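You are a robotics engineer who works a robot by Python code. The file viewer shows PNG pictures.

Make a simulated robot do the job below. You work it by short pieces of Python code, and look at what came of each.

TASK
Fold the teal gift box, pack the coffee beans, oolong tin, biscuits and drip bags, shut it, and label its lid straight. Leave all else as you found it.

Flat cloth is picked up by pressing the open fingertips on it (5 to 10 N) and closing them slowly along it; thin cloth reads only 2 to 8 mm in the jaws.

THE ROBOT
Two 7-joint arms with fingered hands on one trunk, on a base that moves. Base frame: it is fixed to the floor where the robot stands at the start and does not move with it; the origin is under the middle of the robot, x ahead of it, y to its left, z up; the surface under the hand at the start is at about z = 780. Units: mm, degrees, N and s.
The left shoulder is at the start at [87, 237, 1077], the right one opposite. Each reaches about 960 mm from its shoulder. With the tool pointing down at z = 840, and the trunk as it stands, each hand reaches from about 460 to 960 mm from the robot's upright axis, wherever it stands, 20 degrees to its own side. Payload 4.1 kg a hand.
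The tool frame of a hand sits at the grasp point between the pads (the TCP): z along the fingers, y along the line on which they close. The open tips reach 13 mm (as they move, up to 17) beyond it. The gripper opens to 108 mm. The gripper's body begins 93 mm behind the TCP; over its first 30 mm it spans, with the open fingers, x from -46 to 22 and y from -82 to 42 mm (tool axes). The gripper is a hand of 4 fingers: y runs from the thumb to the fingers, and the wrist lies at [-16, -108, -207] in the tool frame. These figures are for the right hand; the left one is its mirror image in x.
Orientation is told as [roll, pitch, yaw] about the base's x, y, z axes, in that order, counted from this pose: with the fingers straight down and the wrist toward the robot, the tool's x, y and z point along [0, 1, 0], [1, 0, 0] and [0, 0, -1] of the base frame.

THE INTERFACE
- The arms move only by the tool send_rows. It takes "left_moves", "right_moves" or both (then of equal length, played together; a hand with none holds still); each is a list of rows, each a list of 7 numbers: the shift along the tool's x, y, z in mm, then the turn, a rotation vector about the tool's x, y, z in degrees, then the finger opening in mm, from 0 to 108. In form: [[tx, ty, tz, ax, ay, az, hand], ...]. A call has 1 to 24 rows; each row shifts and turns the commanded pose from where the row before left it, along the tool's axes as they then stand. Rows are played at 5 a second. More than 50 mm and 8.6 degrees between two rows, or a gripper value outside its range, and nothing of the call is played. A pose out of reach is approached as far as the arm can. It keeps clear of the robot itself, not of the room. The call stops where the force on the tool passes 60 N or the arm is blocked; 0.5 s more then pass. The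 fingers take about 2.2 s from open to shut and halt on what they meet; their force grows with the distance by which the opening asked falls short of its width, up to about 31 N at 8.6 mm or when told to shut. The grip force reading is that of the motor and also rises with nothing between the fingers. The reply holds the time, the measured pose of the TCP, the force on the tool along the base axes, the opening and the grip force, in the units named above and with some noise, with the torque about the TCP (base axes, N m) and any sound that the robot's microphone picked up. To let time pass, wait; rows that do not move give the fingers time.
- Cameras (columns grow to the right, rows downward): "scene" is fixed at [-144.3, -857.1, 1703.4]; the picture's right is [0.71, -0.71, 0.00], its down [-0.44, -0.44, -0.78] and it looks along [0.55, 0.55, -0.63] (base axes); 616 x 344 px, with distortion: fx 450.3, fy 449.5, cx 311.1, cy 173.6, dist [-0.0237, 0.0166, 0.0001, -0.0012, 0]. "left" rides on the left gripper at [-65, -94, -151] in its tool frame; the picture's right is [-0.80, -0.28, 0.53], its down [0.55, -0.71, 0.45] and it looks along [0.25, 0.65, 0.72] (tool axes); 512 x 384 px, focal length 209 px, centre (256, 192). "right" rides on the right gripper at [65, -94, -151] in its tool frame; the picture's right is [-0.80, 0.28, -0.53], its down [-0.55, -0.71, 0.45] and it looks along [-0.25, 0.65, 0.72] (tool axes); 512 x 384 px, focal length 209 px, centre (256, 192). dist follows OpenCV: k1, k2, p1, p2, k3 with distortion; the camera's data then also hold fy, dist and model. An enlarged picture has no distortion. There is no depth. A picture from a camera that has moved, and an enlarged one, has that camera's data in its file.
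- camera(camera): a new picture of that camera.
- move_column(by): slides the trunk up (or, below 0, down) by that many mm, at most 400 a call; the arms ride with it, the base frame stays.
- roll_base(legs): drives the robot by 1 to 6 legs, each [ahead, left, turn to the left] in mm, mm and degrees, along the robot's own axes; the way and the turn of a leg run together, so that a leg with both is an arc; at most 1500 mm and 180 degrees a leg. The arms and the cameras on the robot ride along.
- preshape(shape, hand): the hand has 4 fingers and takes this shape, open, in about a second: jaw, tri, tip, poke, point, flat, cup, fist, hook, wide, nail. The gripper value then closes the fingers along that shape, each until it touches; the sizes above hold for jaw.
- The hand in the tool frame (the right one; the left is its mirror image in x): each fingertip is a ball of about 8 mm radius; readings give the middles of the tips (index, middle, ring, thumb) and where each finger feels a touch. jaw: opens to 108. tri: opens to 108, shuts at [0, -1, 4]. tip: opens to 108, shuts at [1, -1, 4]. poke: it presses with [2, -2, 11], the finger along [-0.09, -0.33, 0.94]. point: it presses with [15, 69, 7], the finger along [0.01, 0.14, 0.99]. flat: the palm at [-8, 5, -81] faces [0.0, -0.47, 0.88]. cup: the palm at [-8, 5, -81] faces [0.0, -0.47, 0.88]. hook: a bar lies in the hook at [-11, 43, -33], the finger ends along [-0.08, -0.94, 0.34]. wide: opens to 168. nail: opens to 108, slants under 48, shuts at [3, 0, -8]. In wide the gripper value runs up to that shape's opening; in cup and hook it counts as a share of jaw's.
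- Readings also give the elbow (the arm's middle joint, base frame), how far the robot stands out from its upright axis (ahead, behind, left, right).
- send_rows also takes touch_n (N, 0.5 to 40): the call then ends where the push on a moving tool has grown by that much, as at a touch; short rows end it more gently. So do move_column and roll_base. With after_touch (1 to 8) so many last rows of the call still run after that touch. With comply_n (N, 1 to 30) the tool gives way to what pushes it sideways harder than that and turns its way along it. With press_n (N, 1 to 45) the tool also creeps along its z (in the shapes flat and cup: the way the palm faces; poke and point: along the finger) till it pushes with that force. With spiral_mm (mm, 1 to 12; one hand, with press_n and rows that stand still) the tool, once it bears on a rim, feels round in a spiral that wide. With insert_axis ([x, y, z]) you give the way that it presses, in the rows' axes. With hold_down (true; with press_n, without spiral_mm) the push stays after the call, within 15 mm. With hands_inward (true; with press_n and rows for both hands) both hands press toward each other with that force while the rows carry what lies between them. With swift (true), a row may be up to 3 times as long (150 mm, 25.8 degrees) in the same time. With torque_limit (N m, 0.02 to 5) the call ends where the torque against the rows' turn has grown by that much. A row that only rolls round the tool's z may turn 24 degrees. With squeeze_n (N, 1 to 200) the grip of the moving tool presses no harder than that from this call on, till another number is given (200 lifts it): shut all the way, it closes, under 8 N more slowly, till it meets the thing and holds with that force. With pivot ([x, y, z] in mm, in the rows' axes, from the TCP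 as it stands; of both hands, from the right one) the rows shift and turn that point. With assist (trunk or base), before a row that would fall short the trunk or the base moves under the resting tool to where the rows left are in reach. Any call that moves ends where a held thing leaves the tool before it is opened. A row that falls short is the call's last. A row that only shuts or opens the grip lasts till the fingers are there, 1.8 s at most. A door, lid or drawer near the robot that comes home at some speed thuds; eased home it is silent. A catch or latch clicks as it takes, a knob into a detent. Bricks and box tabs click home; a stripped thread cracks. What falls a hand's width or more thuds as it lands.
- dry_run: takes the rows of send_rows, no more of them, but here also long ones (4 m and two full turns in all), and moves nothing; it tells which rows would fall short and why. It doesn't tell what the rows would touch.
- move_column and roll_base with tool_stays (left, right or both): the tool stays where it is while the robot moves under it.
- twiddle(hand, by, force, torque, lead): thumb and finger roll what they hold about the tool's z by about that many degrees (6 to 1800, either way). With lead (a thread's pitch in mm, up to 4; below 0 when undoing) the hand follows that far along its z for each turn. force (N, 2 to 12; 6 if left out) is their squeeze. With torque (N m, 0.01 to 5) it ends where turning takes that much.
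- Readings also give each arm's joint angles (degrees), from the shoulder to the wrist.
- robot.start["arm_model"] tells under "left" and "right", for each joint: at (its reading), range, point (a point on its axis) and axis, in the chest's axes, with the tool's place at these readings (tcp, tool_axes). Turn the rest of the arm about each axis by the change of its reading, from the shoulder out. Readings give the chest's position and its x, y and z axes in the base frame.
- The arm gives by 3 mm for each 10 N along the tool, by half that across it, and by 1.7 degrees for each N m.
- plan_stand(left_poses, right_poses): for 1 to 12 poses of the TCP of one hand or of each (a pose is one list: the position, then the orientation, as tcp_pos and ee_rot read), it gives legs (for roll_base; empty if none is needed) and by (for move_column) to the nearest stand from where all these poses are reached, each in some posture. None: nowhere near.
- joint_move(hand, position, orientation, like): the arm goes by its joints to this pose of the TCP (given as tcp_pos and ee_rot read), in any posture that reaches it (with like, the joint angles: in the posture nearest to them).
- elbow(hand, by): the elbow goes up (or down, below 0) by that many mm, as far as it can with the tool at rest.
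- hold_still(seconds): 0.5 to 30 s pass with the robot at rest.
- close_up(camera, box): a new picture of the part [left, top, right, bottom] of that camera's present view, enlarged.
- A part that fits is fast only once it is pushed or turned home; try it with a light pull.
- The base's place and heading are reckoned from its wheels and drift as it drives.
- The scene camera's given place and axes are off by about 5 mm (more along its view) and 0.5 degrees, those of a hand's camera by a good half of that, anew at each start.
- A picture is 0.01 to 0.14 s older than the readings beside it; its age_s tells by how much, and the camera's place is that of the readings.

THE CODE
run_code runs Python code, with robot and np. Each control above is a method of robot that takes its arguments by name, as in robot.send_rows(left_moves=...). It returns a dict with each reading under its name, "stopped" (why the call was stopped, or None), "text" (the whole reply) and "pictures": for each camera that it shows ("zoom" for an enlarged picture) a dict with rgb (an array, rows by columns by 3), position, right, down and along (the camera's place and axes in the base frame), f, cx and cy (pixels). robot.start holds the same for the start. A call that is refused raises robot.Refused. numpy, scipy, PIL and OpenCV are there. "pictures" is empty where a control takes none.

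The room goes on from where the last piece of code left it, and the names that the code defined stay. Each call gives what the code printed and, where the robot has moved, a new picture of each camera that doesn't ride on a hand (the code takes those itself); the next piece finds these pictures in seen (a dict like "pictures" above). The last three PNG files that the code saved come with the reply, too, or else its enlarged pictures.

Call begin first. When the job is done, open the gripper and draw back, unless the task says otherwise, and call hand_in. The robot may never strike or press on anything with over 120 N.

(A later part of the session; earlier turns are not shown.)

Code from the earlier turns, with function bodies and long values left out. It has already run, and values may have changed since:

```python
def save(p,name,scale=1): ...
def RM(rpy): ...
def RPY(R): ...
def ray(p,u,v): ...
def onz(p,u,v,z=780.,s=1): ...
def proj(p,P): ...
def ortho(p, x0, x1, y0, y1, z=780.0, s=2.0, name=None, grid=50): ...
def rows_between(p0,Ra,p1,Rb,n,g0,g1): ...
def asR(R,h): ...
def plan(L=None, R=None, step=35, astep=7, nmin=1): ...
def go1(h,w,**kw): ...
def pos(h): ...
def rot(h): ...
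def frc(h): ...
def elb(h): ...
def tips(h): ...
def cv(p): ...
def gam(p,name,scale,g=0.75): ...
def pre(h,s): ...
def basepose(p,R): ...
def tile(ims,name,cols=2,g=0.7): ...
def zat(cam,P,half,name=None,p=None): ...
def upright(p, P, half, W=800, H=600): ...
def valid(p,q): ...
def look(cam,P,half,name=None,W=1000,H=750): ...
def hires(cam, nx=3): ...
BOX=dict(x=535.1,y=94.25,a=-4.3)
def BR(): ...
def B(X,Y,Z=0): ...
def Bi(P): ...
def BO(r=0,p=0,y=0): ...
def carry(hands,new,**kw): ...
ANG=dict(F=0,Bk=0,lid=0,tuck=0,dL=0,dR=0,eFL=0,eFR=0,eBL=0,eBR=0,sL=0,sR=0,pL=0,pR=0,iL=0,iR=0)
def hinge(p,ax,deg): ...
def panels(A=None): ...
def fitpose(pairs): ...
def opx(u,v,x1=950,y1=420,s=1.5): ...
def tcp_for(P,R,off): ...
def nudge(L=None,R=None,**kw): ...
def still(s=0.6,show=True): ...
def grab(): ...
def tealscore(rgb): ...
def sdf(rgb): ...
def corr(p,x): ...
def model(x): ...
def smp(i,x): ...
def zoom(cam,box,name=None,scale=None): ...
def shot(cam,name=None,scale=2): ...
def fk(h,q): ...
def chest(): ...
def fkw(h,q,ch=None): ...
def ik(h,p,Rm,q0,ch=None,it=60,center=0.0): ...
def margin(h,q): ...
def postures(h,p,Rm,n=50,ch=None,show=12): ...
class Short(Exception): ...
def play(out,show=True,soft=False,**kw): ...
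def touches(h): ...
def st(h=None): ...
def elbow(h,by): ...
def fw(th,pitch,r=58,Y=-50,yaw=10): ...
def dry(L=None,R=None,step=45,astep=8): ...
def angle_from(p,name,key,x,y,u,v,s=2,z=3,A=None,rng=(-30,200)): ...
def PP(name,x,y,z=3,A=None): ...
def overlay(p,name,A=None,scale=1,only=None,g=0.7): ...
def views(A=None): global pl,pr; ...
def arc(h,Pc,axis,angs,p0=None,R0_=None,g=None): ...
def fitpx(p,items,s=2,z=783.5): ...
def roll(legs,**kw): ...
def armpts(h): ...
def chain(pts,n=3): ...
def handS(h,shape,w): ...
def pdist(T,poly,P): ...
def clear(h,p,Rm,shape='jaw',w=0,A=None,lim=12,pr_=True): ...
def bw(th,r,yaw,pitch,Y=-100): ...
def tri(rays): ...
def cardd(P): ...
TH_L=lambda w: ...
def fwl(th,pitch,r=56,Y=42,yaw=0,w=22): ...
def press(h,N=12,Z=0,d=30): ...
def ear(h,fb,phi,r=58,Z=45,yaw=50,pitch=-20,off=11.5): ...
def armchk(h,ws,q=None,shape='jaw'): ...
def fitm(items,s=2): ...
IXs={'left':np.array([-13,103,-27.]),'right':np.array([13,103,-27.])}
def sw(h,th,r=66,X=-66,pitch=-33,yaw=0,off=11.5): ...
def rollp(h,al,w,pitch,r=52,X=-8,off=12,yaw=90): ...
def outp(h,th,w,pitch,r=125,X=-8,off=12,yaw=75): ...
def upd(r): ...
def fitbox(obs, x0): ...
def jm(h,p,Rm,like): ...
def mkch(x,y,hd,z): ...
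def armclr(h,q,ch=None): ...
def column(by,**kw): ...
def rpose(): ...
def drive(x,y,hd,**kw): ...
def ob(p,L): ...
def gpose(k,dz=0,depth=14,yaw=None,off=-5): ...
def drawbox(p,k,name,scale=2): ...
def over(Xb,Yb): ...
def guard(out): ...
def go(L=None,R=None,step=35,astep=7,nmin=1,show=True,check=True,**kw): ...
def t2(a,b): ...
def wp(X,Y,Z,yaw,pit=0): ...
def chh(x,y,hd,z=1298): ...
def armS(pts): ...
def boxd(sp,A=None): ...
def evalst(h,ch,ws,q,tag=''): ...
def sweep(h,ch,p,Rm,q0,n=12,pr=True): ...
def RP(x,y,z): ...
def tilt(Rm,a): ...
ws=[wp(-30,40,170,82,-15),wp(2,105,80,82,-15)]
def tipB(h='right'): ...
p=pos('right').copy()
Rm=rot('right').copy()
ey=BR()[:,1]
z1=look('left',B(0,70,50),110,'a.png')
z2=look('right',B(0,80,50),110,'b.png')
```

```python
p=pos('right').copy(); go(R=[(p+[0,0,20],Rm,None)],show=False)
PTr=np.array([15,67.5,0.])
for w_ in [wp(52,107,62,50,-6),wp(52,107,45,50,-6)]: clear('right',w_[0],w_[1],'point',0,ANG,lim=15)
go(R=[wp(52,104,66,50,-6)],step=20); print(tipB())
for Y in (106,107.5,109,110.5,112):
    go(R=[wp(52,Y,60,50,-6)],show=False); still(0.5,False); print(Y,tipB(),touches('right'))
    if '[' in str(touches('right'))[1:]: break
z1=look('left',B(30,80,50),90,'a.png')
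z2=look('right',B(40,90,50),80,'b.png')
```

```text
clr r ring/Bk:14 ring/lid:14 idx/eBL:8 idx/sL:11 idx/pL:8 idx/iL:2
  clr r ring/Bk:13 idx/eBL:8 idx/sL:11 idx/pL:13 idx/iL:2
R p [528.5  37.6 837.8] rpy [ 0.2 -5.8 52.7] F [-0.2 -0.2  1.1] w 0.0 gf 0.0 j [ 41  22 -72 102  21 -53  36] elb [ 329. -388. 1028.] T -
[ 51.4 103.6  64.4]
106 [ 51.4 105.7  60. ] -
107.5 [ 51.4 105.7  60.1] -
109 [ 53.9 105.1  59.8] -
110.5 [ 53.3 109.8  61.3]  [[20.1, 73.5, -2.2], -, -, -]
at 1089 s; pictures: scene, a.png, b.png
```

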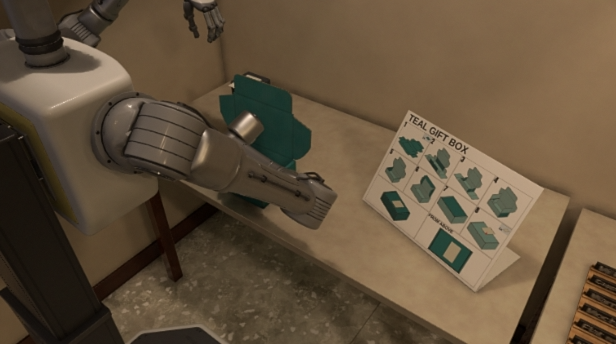

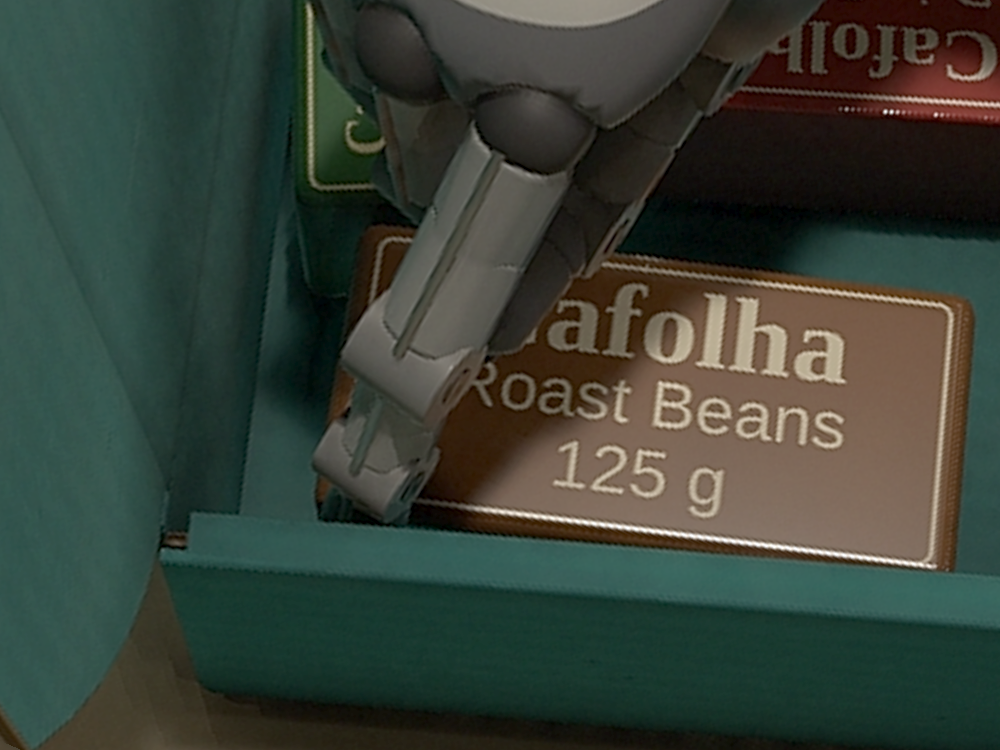

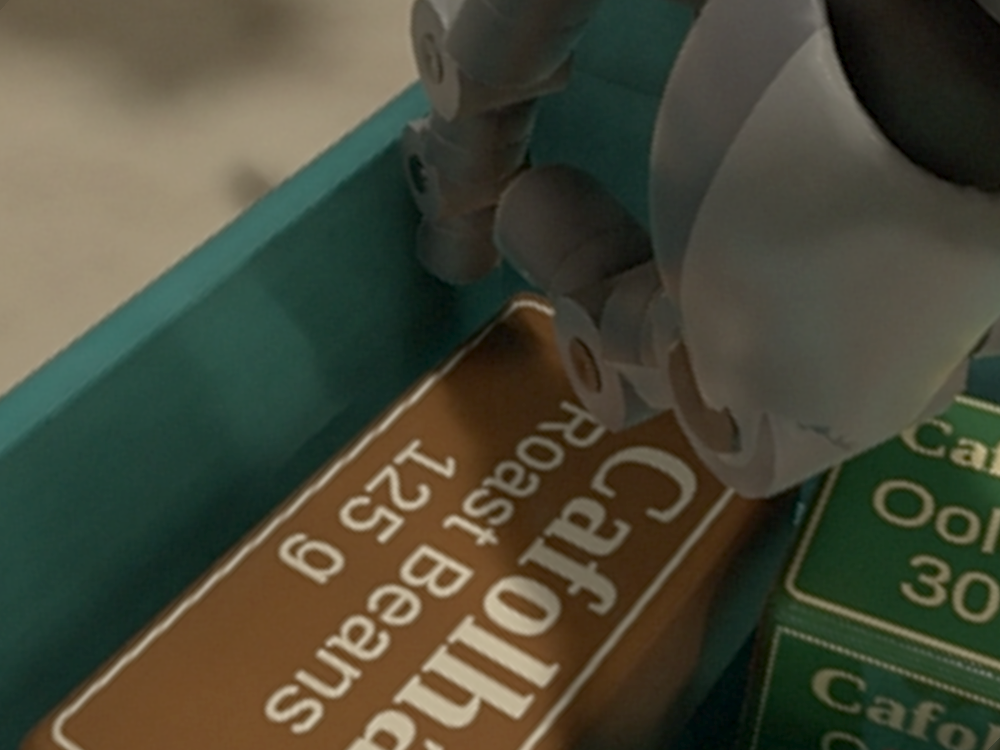

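```python
p=pos('right').copy(); Rm=rot('right').copy()
r=go(R=[(p+[0,0,-16],Rm,None)],step=2,touch_n=2); print(tipB())
p=pos('right').copy()
go(R=[(p+[0,0,-3],Rm,None)]); print(tipB())
go(R=[(p+[0,0,-6]-ey*6,Rm,None)],step=2); print(tipB())
z1=look('left',B(30,80,50),90,'a.png')
z2=look('right',B(40,90,50),80,'b.png')
```

```text
R p [531.6  44.1 824.4] rpy [ 0.1 -6.3 52.6] F [ 0.4 -0.9  0.3] w 0.0 gf 0.1 j [ 40  21 -72  99  20 -51  36] elb [ 323. -380. 1026.] T  [[17.5, 69.9, 5.1], -, -, -]
  STOPPED: stopped in row 6 (right hand): the force on the tool changed by as muc
[ 53.9 112.4  52.4]
R p [529.8  43.9 822.8] rpy [-0.  -6.5 52.6] F [ 0.5 -0.7  2.2] w 0.0 gf 0.1 j [ 40  21 -72  99  20 -51  36] elb [ 322. -379. 1024.] T  [[15.5, 69.1, 4.4], -, -, -]
[ 53.9 112.6  51.3]
R p [532.6  39.2 817.1] rpy [ 0.5 -5.6 52.8] F [-0.3  1.  -0.4] w 103.7 gf 0.1 j [ 40  21 -72  98  21 -50  35] elb [ 321. -382. 1027.] T  [[12.0, 61.4, -3.1], -, -, -]
[ 53.9 106.4  43.7]
at 1093 s; pictures: scene, a.png, b.png
```

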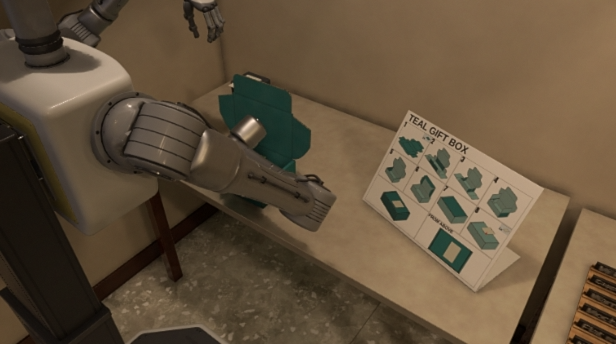

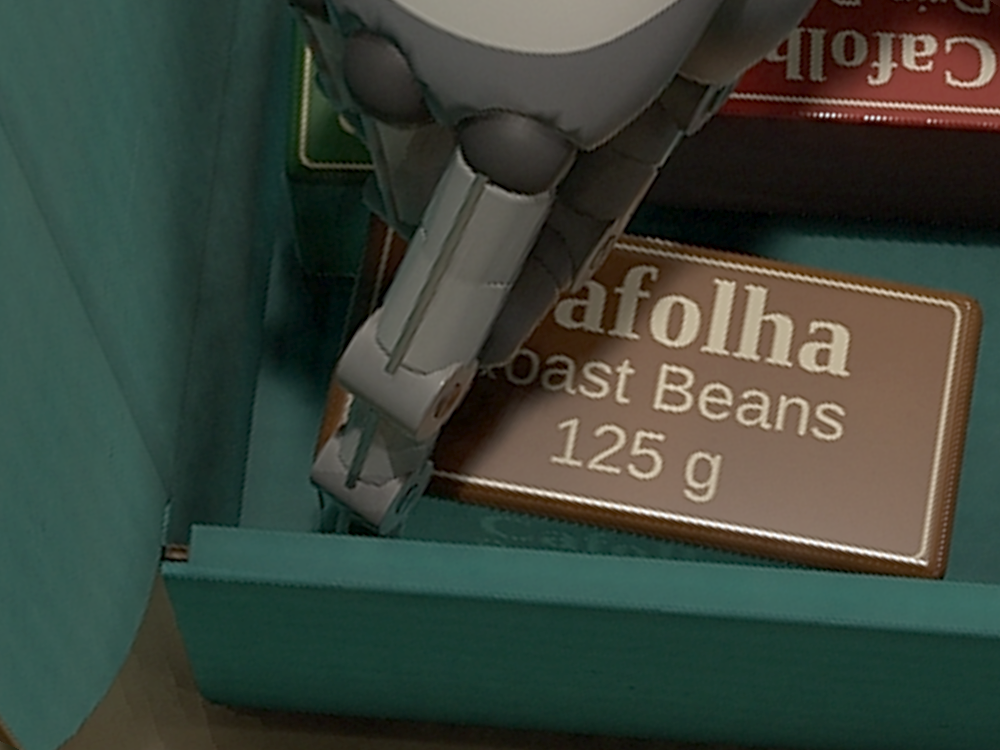

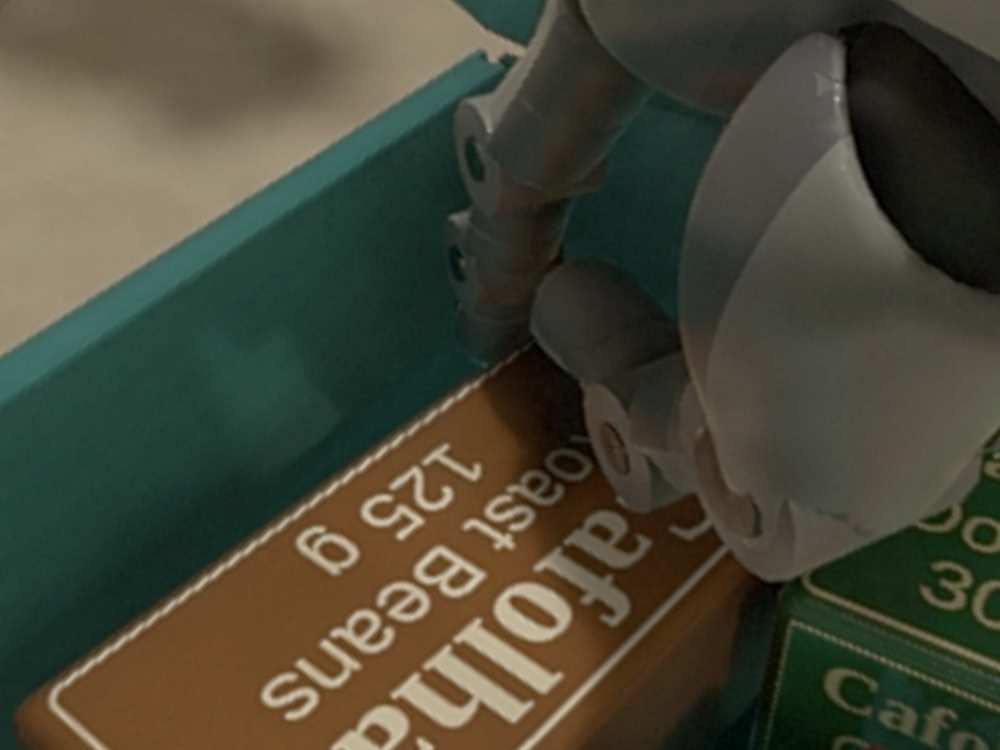

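```python
r=go(R=[wp(50,109.5,39,52,-2),wp(20,109.5,39,65,0),wp(-10,109.5,39,78,0),wp(-36,109.5,39,86,0)],step=5,touch_n=3); print(tipB())
go(R=[wp(-36,110,60,86,0),wp(-36,100,120,86,0),wp(-50,0,200,86,0)],step=15)
z1=look('left',B(0,0,50),190,'a.png')
z2=look('right',B(0,50,50),140,'b.png')
```

```text
R p [482.8  32.5 817.6] rpy [-0.3  0.1 88.7] F [-0.1 -0.2  0.4] w 103.7 gf 0.0 j [ 56  27 -84 101  57 -41   0] elb [ 388. -395. 1109.] T -
[-37.5 108.8  37.4]
R p [475.5 -78.6 981.5] rpy [ 0.2 -0.3 88.6] F [0.8 0.7 0.3] w 103.7 gf 0.0 j [ 65  50 -76 126  73 -47   0] elb [ 381. -516. 1231.] T -
at 1099 s; pictures: scene, a.png, b.png
```

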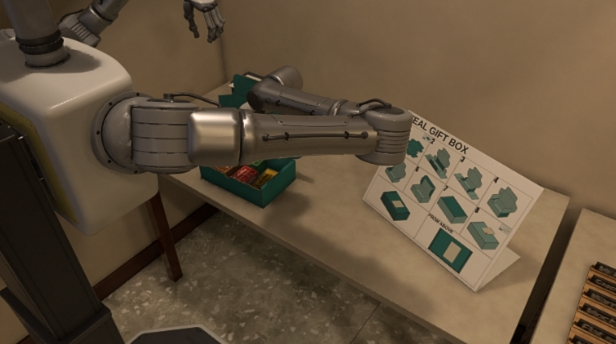

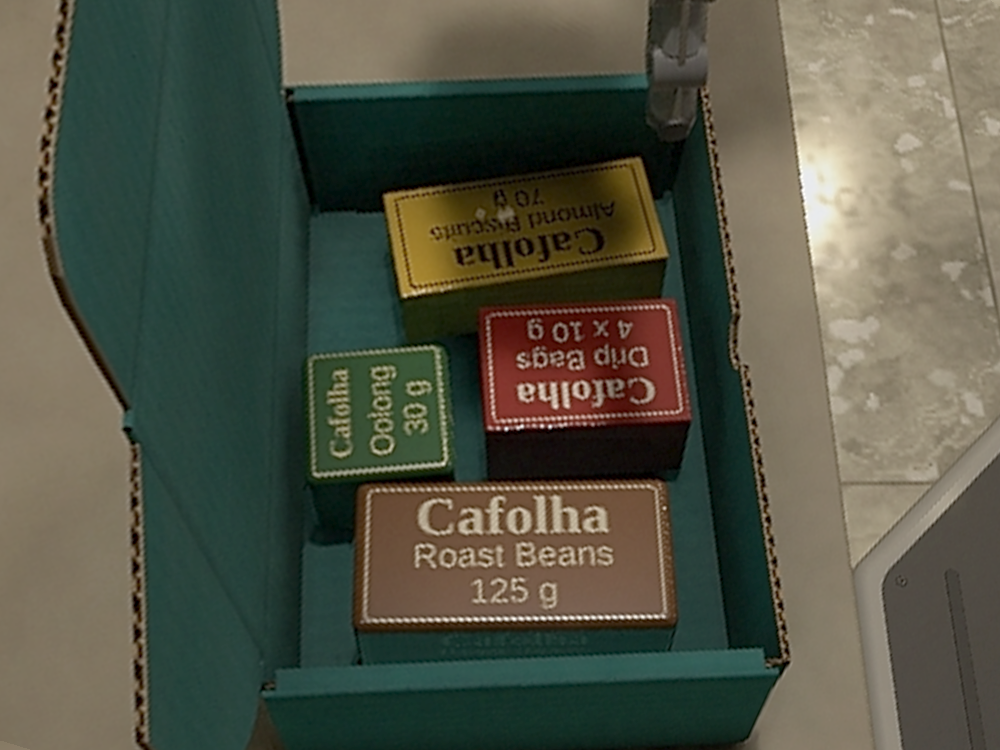

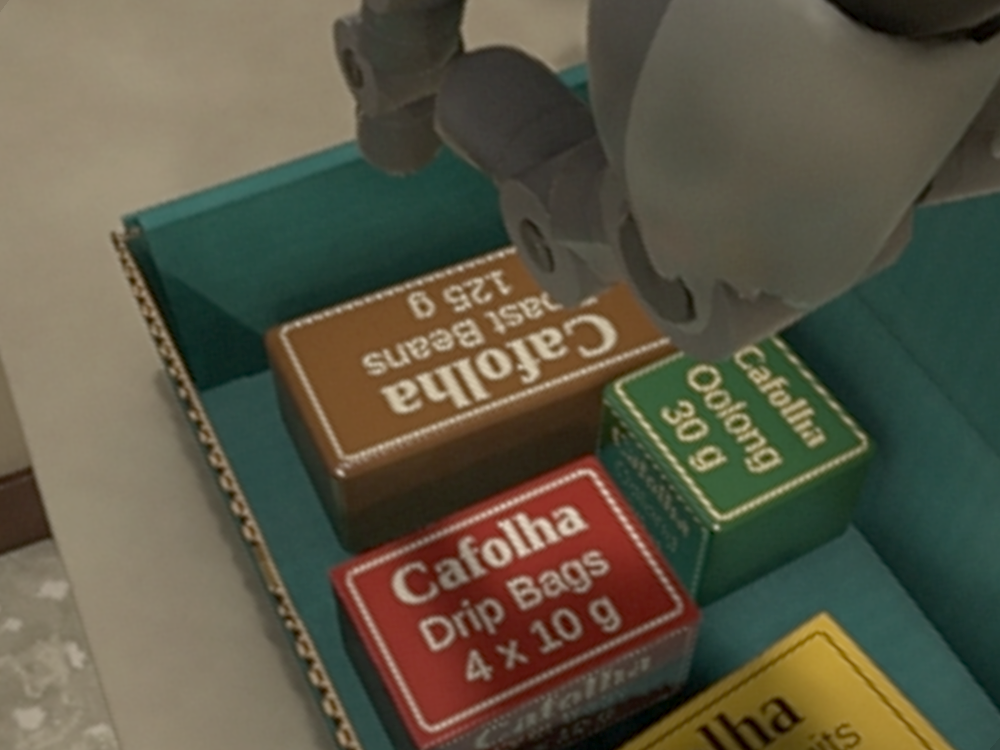

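```python
print('L wall',[Bi(onz(z1,u,v,857)).round(1) for u,v in [(294,101),(640,89),(275,670),(763,648)]],[Bi(onz(z1,u,v,816)).round(1) for u,v in [(642,156),(382,194)]])
go(R=[((480,-200,1080),(0,0,85),104),((560,-250,1150),(0,0,80),104)]); pre('right','jaw'); go(R=[(pos('right'),None,30)],show=False)
pre('left','point')
PTl=np.array([-15,67.5,0.])
def wl(X,Y,Z,yaw,pit=0): 
    Rm=BO(0,pit,yaw); return (tcp_for(B(X,Y,Z),Rm,PTl),Rm,104)
ws=[((490,170,1150),(0,0,-75),104),wl(-10,-50,200,-65),wl(40,-103,80,-52,-2)]
armchk('left',ws+[wl(40,-106,28,-52,-2),wl(-45,-106,28,-86)],shape='point')
for w_ in [wl(40,-106,28,-52,-2),wl(0,-106,28,-70),wl(-45,-106,28,-86)]: clear('left',w_[0],w_[1],'point',0,ANG,lim=15)
```

```text
L wall [array([  77.4, -115. ,   77. ]), array([ -61.8, -114.9,   77. ]), array([ 78.5, 122.4,  77. ]), array([-80.2, 122.2,  77. ])] [array([ -65.7, -112.9,   36. ]), array([ 45. , -97.9,  36. ])]
R p [ 560.4 -249.5 1151.6] rpy [ 0.   0.2 79.8] F [-0.4 -0.2 -0.5] w 103.7 gf 0.0 j [ 75  73 -62 117 111 -58 -23] elb [ 308. -603. 1360.] T -
right jaw w 98.3 [[8.5, 60.7, 4.7], [-10.5, 52.9, 3.9], [-27.7, 50.2, 2.6], [-6.0, -52.9, 4.6]]
left point w 0.1 [[-14.7, 72.4, -2.0], [10.7, -9.1, -55.3], [27.5, -10.4, -65.3], [-11.0, 35.9, -29.4]]
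   q [ 36  59  -9 130  97 -90 -10] e0.000 mg 14 card 565 tbl 383 lwall 92 bwall 498 elb [ 268.  476. 1169.]
   q [ 30  37 -39 132  50 -82   9] e0.000 mg 12 card 372 tbl 243 lwall 200 bwall 500 elb [ 275.  368. 1041.]
   q [ 24  24 -47 113  26 -69  13] e0.000 mg 31 card 269 tbl 168 lwall 273 bwall 463 elb [239. 295. 978.]
   q [ 21  22 -49 106  24 -62  11] e0.000 mg 38 card 256 tbl 138 lwall 281 bwall 463 elb [223. 287. 967.]
   q [ 31  32 -58 109  54 -59 -18] e0.000 mg 35 card 295 tbl 146 lwall 230 bwall 508 elb [ 277.  338. 1022.]
  clr l idx/eBR:9 idx/sR:12 idx/iR:3
  clr l idx/eBR:9 idx/eFR:9 idx/sR:12 idx/iR:2
  clr l idx/eFR:9 idx/sR:12 idx/iR:2
at 1107 s; pictures: scene
```

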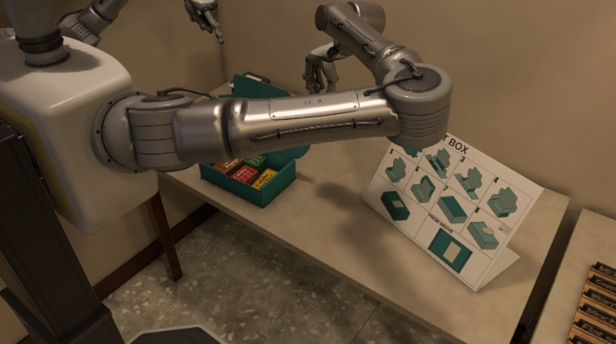

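```python
go(L=ws[:2]+[wl(38,-100,100,-52,-2)])
go(L=[wl(38,-103,50,-52,-2)],step=6,touch_n=2.5); print(tipB('left'))
z1=look('left',B(20,-90,40),80,'a.png')
z2=look('right',B(0,-60,50),130,'b.png')
```

```text
L p [520.7 -45.7 876. ] rpy [  0.1  -2.  -49.3] F [-0.2  0.7  0.9] w 103.9 gf 0.1 j [ 24  25 -47 116  27 -72  15] elb [243. 301. 981.] T -
L p [522.8 -49.7 827.9] rpy [  0.   -2.  -49.3] F [0.6 0.1 0.6] w 103.9 gf 0.2 j [ 22  24 -49 110  25 -66  12] elb [229. 292. 971.] T -
[  38.8 -104.6   50.2]
at 1113 s; pictures: scene, a.png, b.png
```

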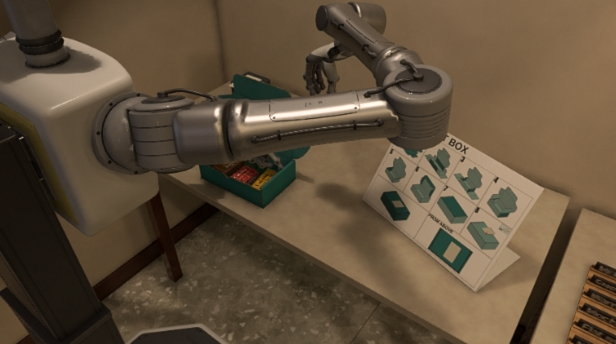

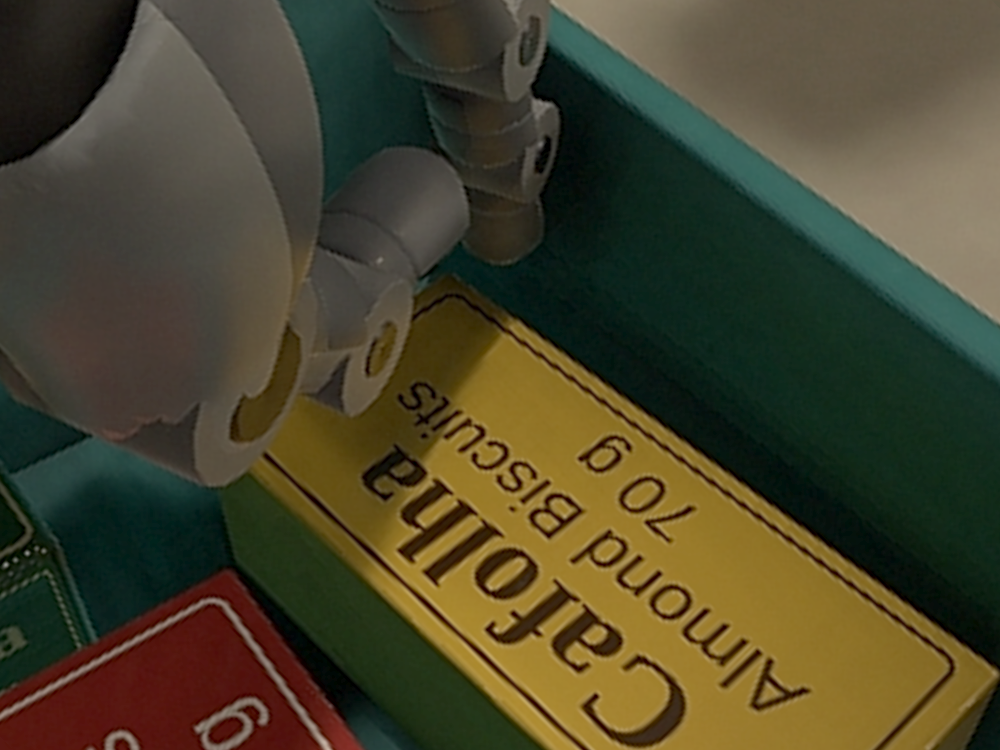

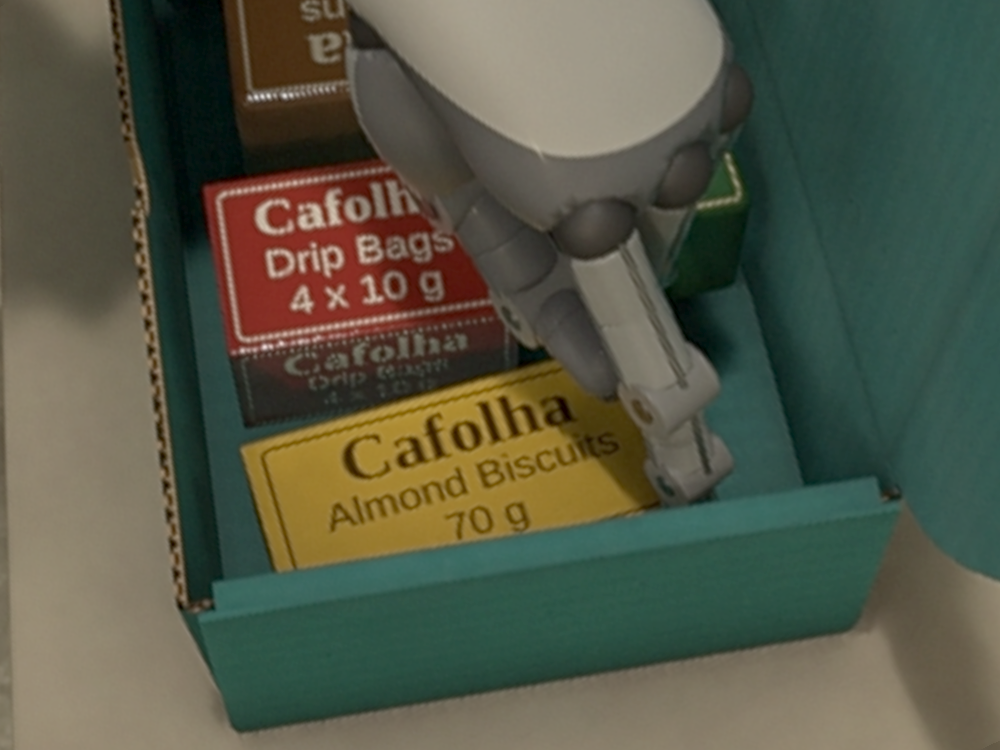

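```python
print([Bi(onz(z1,u,v,816)).round(1) for u,v in [(447,272),(997,675)]],[Bi(onz(z1,u,v,857)).round(1) for u,v in [(550,40),(995,385)]])
r=go(L=[wl(38,-104,29,-52,-2)],step=3,touch_n=2.5); print(tipB('left'))
if tipB('left')[2]<33:
    r=go(L=[wl(10,-103.5,29,-65),wl(-15,-103,29,-76),wl(-45,-103,29,-86)],step=5,touch_n=3); print(tipB('left'))
    go(L=[wl(-45,-104,55,-86),wl(-45,-95,120,-86),wl(-50,0,200,-86)],step=15)
z1=look('left',B(0,-30,40),160,'a.png')
z2=look('right',B(0,0,50),180,'b.png')
```

```text
[array([ 48.8, -99.3,  36. ]), array([ -61.9, -114. ,   36. ])] [array([  46.6, -119.2,   77. ]), array([ -45.1, -117.3,   77. ])]
L p [521.7 -46.  808. ] rpy [  0.   -2.  -49.3] F [ 0.3 -0.5  0.4] w 0.0 gf 0.0 j [ 21  23 -49 108  24 -63  11] elb [220. 292. 966.] T  [[-12.3, 60.0, -9.1], -, -, -]
[  37.6 -101.4   30.3]
L p [480.8 -44.7 809.3] rpy [  0.    0.  -83.6] F [-0.3 -0.6 -0.5] w 103.7 gf 0.0 j [ 30  32 -56 110  54 -61 -19] elb [ 273.  337. 1016.] T -
[ -43.5 -103.8   29.3]
L p [466.2  58.4 980.2] rpy [ -0.1   0.  -83. ] F [-0.  -0.2  0.8] w 0.1 gf 0.0 j [ 34  52 -40 132  74 -71 -12] elb [ 270.  443. 1114.] T -
at 1122 s; pictures: scene, a.png, b.png
```

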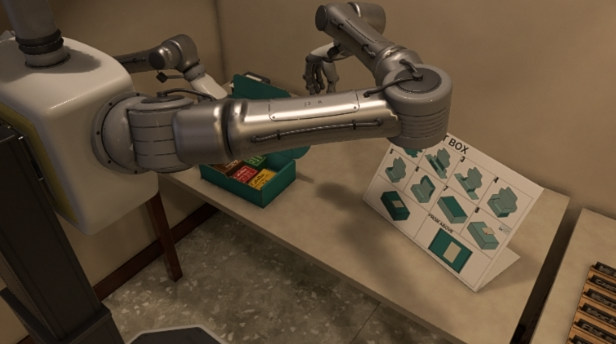

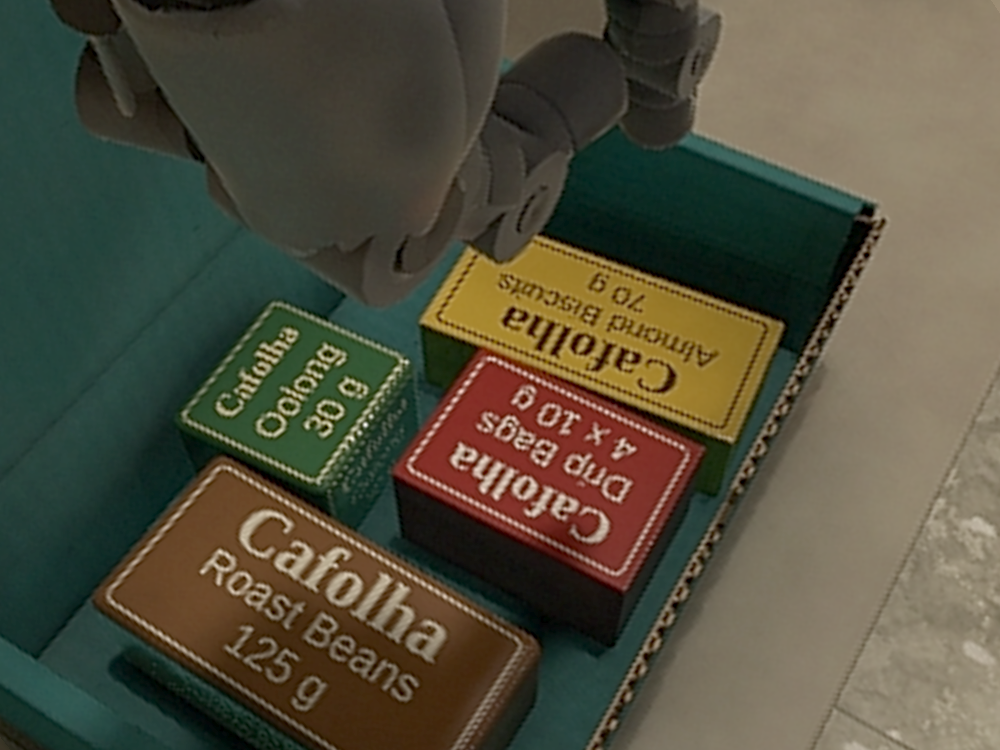

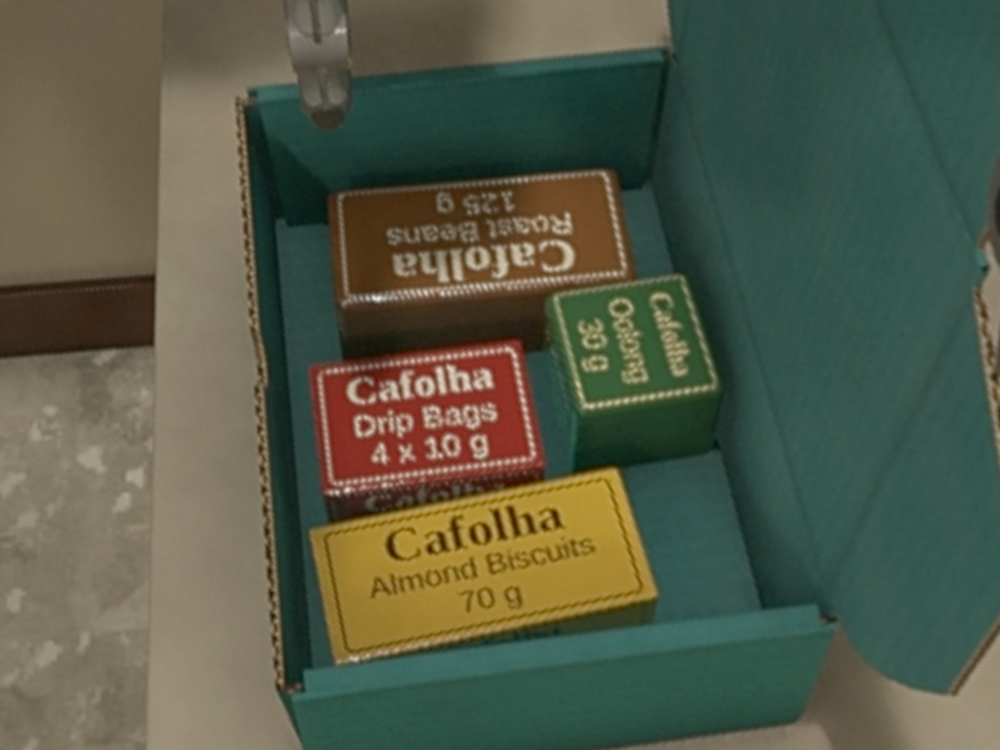

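```python
for n,a,b in [('bisFR',(784,322),(335,663)),('bisFL',(734,443),(308,528)),('dripFR',(707,449),(326,492)),('dripFL',(626,595),(309,366)),('beanFR',(543,648),(334,305)),('frontR',(884,220),(281,685)),('wallRF',(860,212),(302,670))]:
    P,e=t2(a,b); print(n,Bi(P).round(1),e)
print('floor front (R cam)',[Bi(onz(z2,u,v,783)).round(1) for u,v in [(276,222),(290,400),(311,665)]], 'top',[Bi(onz(z2,u,v,855)).round(1) for u,v in [(242,100),(262,400),(281,685)]])
print('bisc',[Bi(onz(z2,u,v,816)).round(1) for u,v in [(335,663),(308,528),(658,598),(618,465)]])
print('wall',[Bi(onz(z2,u,v,857)).round(1) for u,v in [(302,670),(818,603),(260,100),(663,62)]])
```

```text
bisFR [-69.2 -97.9  37.6] [0.5, 0.5]
bisFL [-74.3 -46.   37.6] [0.5, 0.5]
dripFR [-67.7 -36.1  43.3] [1.5, 1.5]
dripFL [-68.9  18.7  42.6] [0.8, 0.8]
beanFR [-57.1  44.6  43.8] [0.4, 0.4]
frontR [ -84.8 -120.4   75.2] [1.1, 1.1]
wallRF [ -77.7 -117.5   77.6] [0.8, 0.8]
floor front (R cam) [array([-78.1, 123.3,   3. ]), array([-78.4,  31.9,   3. ]), array([-78.7, -81.2,   3. ])] top [array([-83. , 124.8,  75. ]), array([-83.4, -15.9,  75. ]), array([ -83.8, -120.2,   75. ])]
bisc [array([-68.8, -97.1,  36. ]), array([-73.9, -45. ,  36. ]), array([ 41.4, -88.7,  36. ]), array([ 37.5, -35. ,  36. ])]
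wall [array([ -77. , -117.1,   77. ]), array([  82.8, -117.2,   77. ]), array([-75.9, 121.9,  77. ]), array([ 81.7, 120.1,  77. ])]
at 1122 s; pictures: none, as the robot has not moved
```

```python
Rl=tilt(BO(0,0,-90),6)
def wl2(X,Y,Z): return (tcp_for(B(X,Y,Z),Rl,PTl),Rl,104)
for w_ in [wl2(-71,-91,44),wl2(-70,-91,30),wl2(-70,5,36)]: clear('left',w_[0],w_[1],'point',0,ANG,lim=15)
armchk('left',[wl2(-62,-90,120),wl2(-70,-91,30),wl2(-70,5,36)],shape='point')
go(L=[wl2(-62,-90,120),wl2(-66,-91,54)],step=15); print(tipB('left'))
for X in (-68.5,-70.5,-72.5,-74.5):
    go(L=[wl2(X,-91,52)],show=False); still(0.5,False); print(X,tipB('left'),touches('left'))
    if '[' in str(touches('left'))[1:]: break
z1=look('left',B(-65,-90,40),70,'a.png')
z2=look('right',B(-50,-70,50),100,'b.png')
```

```text
clr l idx/F:3 thb/F:10
  clr l idx/F:4 thb/F:11
  clr l idx/F:4 thb/F:11
   q [ 37  37 -51 117  69 -70 -16] e0.000 mg 27 card 338 tbl 208 lwall 210 bwall 492 elb [ 305.  358. 1060.]
   q [ 31  34 -55 109  64 -63 -24] e0.000 mg 35 card 321 tbl 144 lwall 223 bwall 500 elb [ 277.  345. 1026.]
   q [ 27  45 -51 113  73 -62 -32] e0.000 mg 31 card 403 tbl 150 lwall 154 bwall 504 elb [ 244.  414. 1057.]
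L p [461.3 -32.3 831.6] rpy [ -6.    0.1 -87.5] F [ 0.  -0.6 -0.1] w 0.1 gf 0.0 j [ 33  35 -55 112  65 -65 -21] elb [ 284.  351. 1035.] T -
[-66.4 -90.3  53. ]
-68.5 [-68.7 -91.3  52.3] -
-70.5 [-68.8 -92.3  51.9] -
-72.5 [-73.1 -90.6  52.1] -
-74.5 [-74.3 -91.9  52.2] -
at 1130 s; pictures: scene, a.png, b.png
```

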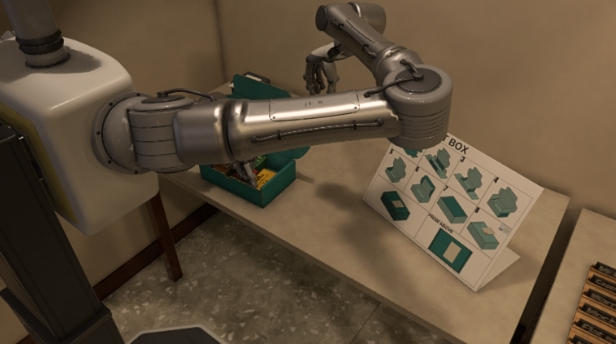

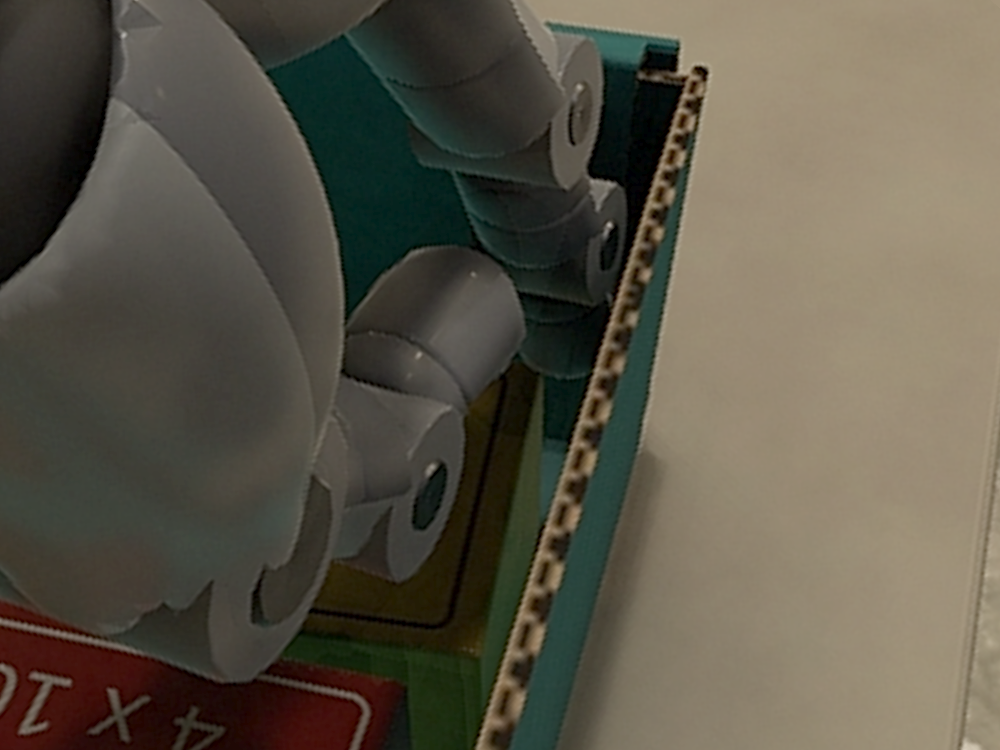

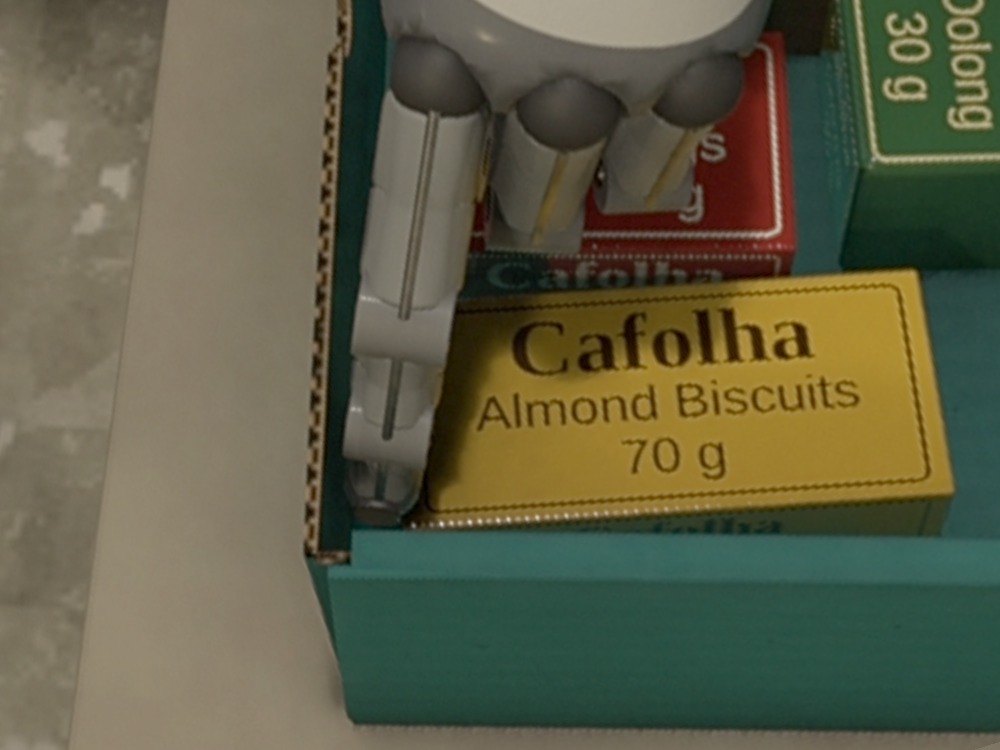

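```python
r=go(L=[wl2(-74.5,-90,40)],step=2,touch_n=2); print(tipB('left'))
z=tipB('left')[2]
go(L=[wl2(-74,-90,z-2.5),wl2(-69,-90,z-7)],step=1.5); print(tipB('left'))
r=go(L=[wl2(-68,-90,30)],step=2,touch_n=2.5); print(tipB('left'))
z2=look('right',B(-30,-50,50),130,'b.png')
```

```text
L p [452.7 -33.6 821.1] rpy [ -5.8  -0.1 -87.7] F [-0.4  0.3  1.1] w 0.1 gf 0.0 j [ 32  35 -55 112  64 -64 -22] elb [ 276.  352. 1032.] T  [[-11.3, 66.3, 2.7], -, -, -]
  STOPPED: stopped in row 7 (left hand): the force on the tool changed by as much
[-75.4 -91.1  42.7]
L p [458.9 -31.2 814.3] rpy [ -6.1   0.3 -87.3] F [-0.7 -0.3 -0.2] w 0.1 gf 0.0 j [ 32  34 -56 110  64 -63 -22] elb [ 279.  349. 1028.] T  [[-7.9, 65.4, -5.0], -, -, -]
[-68.6 -89.1  35.5]
L p [459.3 -34.1 807.8] rpy [ -6.   -0.1 -87.3] F [-0.3  0.7  0.9] w 0.1 gf 0.1 j [ 32  34 -56 110  64 -63 -23] elb [ 275.  346. 1029.] T  [[-8.2, 65.7, -9.8], -, -, -]
[-68.3 -92.   29.5]
at 1135 s; pictures: scene, b.png
```

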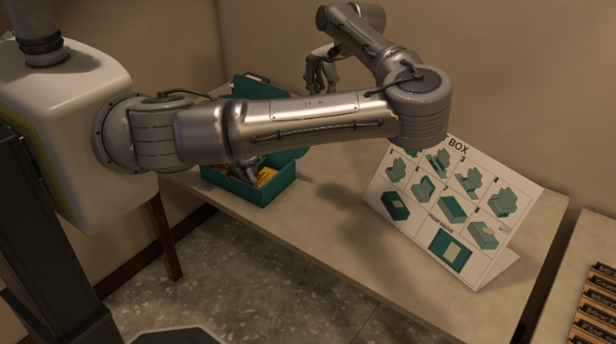

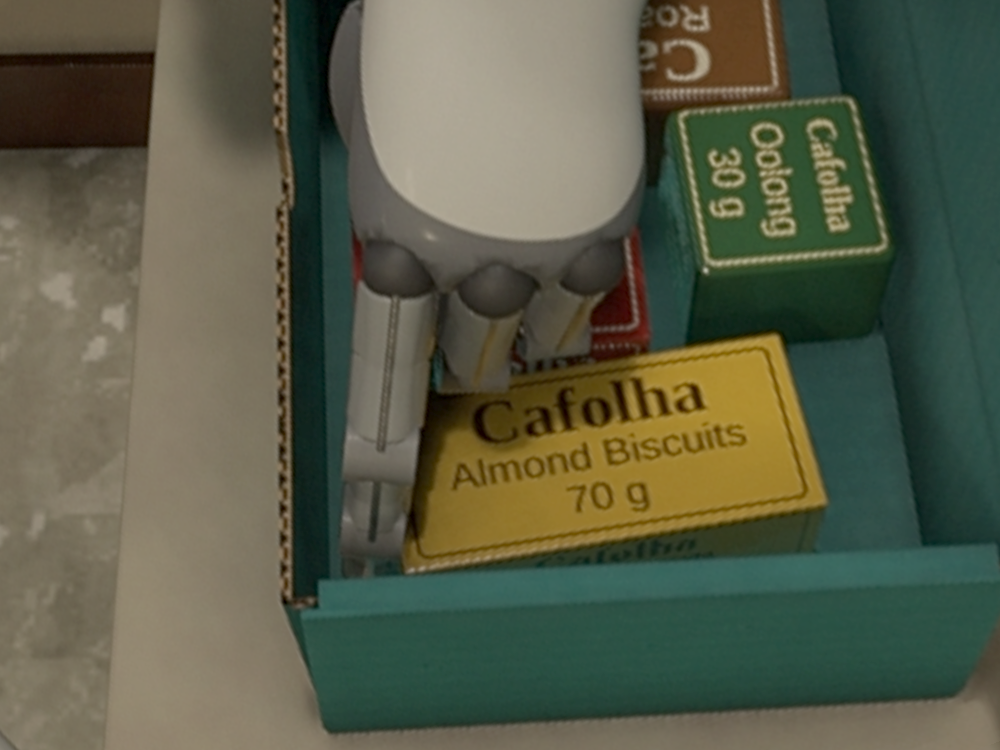

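```python
r=go(L=[wl2(-68,-54,31)],step=4,touch_n=2.5); print(tipB('left'))
go(L=[wl2(-71,-54,40),wl2(-71,-54,62),wl2(-75,-9,62)],step=10,show=False)
r=go(L=[wl2(-75,-9,45)],step=2,touch_n=2); z=tipB('left')[2]; print(tipB('left'))
go(L=[wl2(-74.5,-9,z-2.5),wl2(-70,-9,z-8)],step=1.5); print(tipB('left'))
go(L=[wl2(-72,-9,60),wl2(-65,-9,110),wl2(-60,60,200)],step=15)
z2=look('right',B(0,0,50),170,'b.png')
```

```text
L p [456.4   3.8 810.6] rpy [ -6.1  -0.1 -87.3] F [0.  0.3 0. ] w 103.7 gf 0.1 j [ 30  39 -54 112  68 -62 -26] elb [ 263.  378. 1042.] T -
[-69.1 -53.6  32.4]
L p [447.3  47.9 823.5] rpy [ -5.9  -0.2 -87.3] F [ 0.2 -0.7 -0.5] w 103.6 gf 0.1 j [ 28  45 -52 116  71 -62 -28] elb [ 247.  415. 1056.] T  [[-17.6, 67.8, 0.4], -, -, -]
[-76.5  -9.8  46.6]
L p [453.8  49.  817.6] rpy [ -6.3   0.2 -87.3] F [-0.5  0.5  0.1] w 0.0 gf 0.0 j [ 28  44 -52 114  72 -62 -29] elb [ 248.  410. 1058.] T  [[-7.3, 66.8, -7.2], -, -, -]
[-69.5  -8.8  38.9]
L p [458.8 117.5 978.3] rpy [ -5.6   0.  -87.2] F [-0.   0.5  0.2] w 0.0 gf 0.1 j [ 34  60 -38 128  91 -69 -25] elb [ 253.  481. 1153.] T -
at 1147 s; pictures: scene, b.png
```

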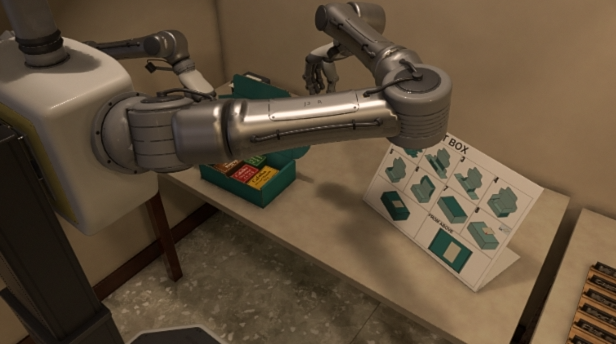

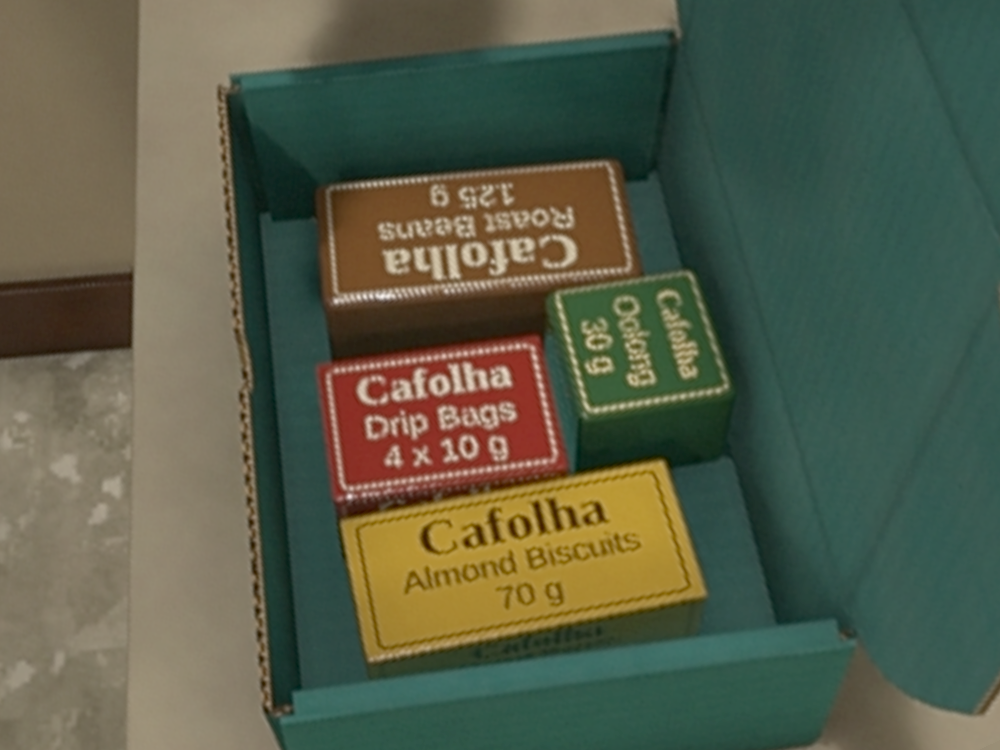

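```python
print(IXs)
PN=panels(ANG)
for k in ('lid','dL','dR','tuck'): print(k,np.round(PN[k][1],1).tolist()); print(np.round(PN[k][0],2))
```

```text
{'left': array([-13., 103., -27.]), 'right': array([ 13., 103., -27.])}
lid [[155.2, -114.5], [314.1, -114.5], [314.1, 114.5], [155.2, 114.5]]
[[  0.17   0.    -0.98  58.79]
 [  0.     1.     0.     0.  ]
 [  0.98   0.     0.17 -76.67]
 [  0.     0.     0.     1.  ]]
dL [[157.0, 114.0], [160.0, 127.0], [174.0, 146.0], [197.0, 165.0], [224.5, 179.6], [284.7, 179.6], [307.0, 114.0]]
[[  0.17  -0.14  -0.98  74.39]
 [  0.     0.99  -0.14   1.53]
 [  0.98   0.02   0.17 -79.42]
 [  0.     0.     0.     1.  ]]
dR [[157.0, -114.0], [160.0, -127.0], [174.0, -146.0], [197.0, -165.0], [224.5, -179.6], [284.7, -179.6], [307.0, -114.0]]
[[  0.17   0.14  -0.98  74.39]
 [  0.     0.99   0.14  -1.53]
 [  0.98  -0.02   0.17 -79.42]
 [  0.     0.     0.     1.  ]]
tuck [[314.1, -109.0], [365.0, -109.0], [378.0, -103.0], [382.7, -91.0], [382.7, 91.0], [378.0, 103.0], [365.0, 109.0], [314.1, 109.0]]
[[ -0.09   0.    -1.   140.74]
 [  0.     1.     0.     0.  ]
 [  1.     0.    -0.09 -79.47]
 [  0.     0.     0.     1.  ]]
at 1147 s; pictures: none, as the robot has not moved
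```

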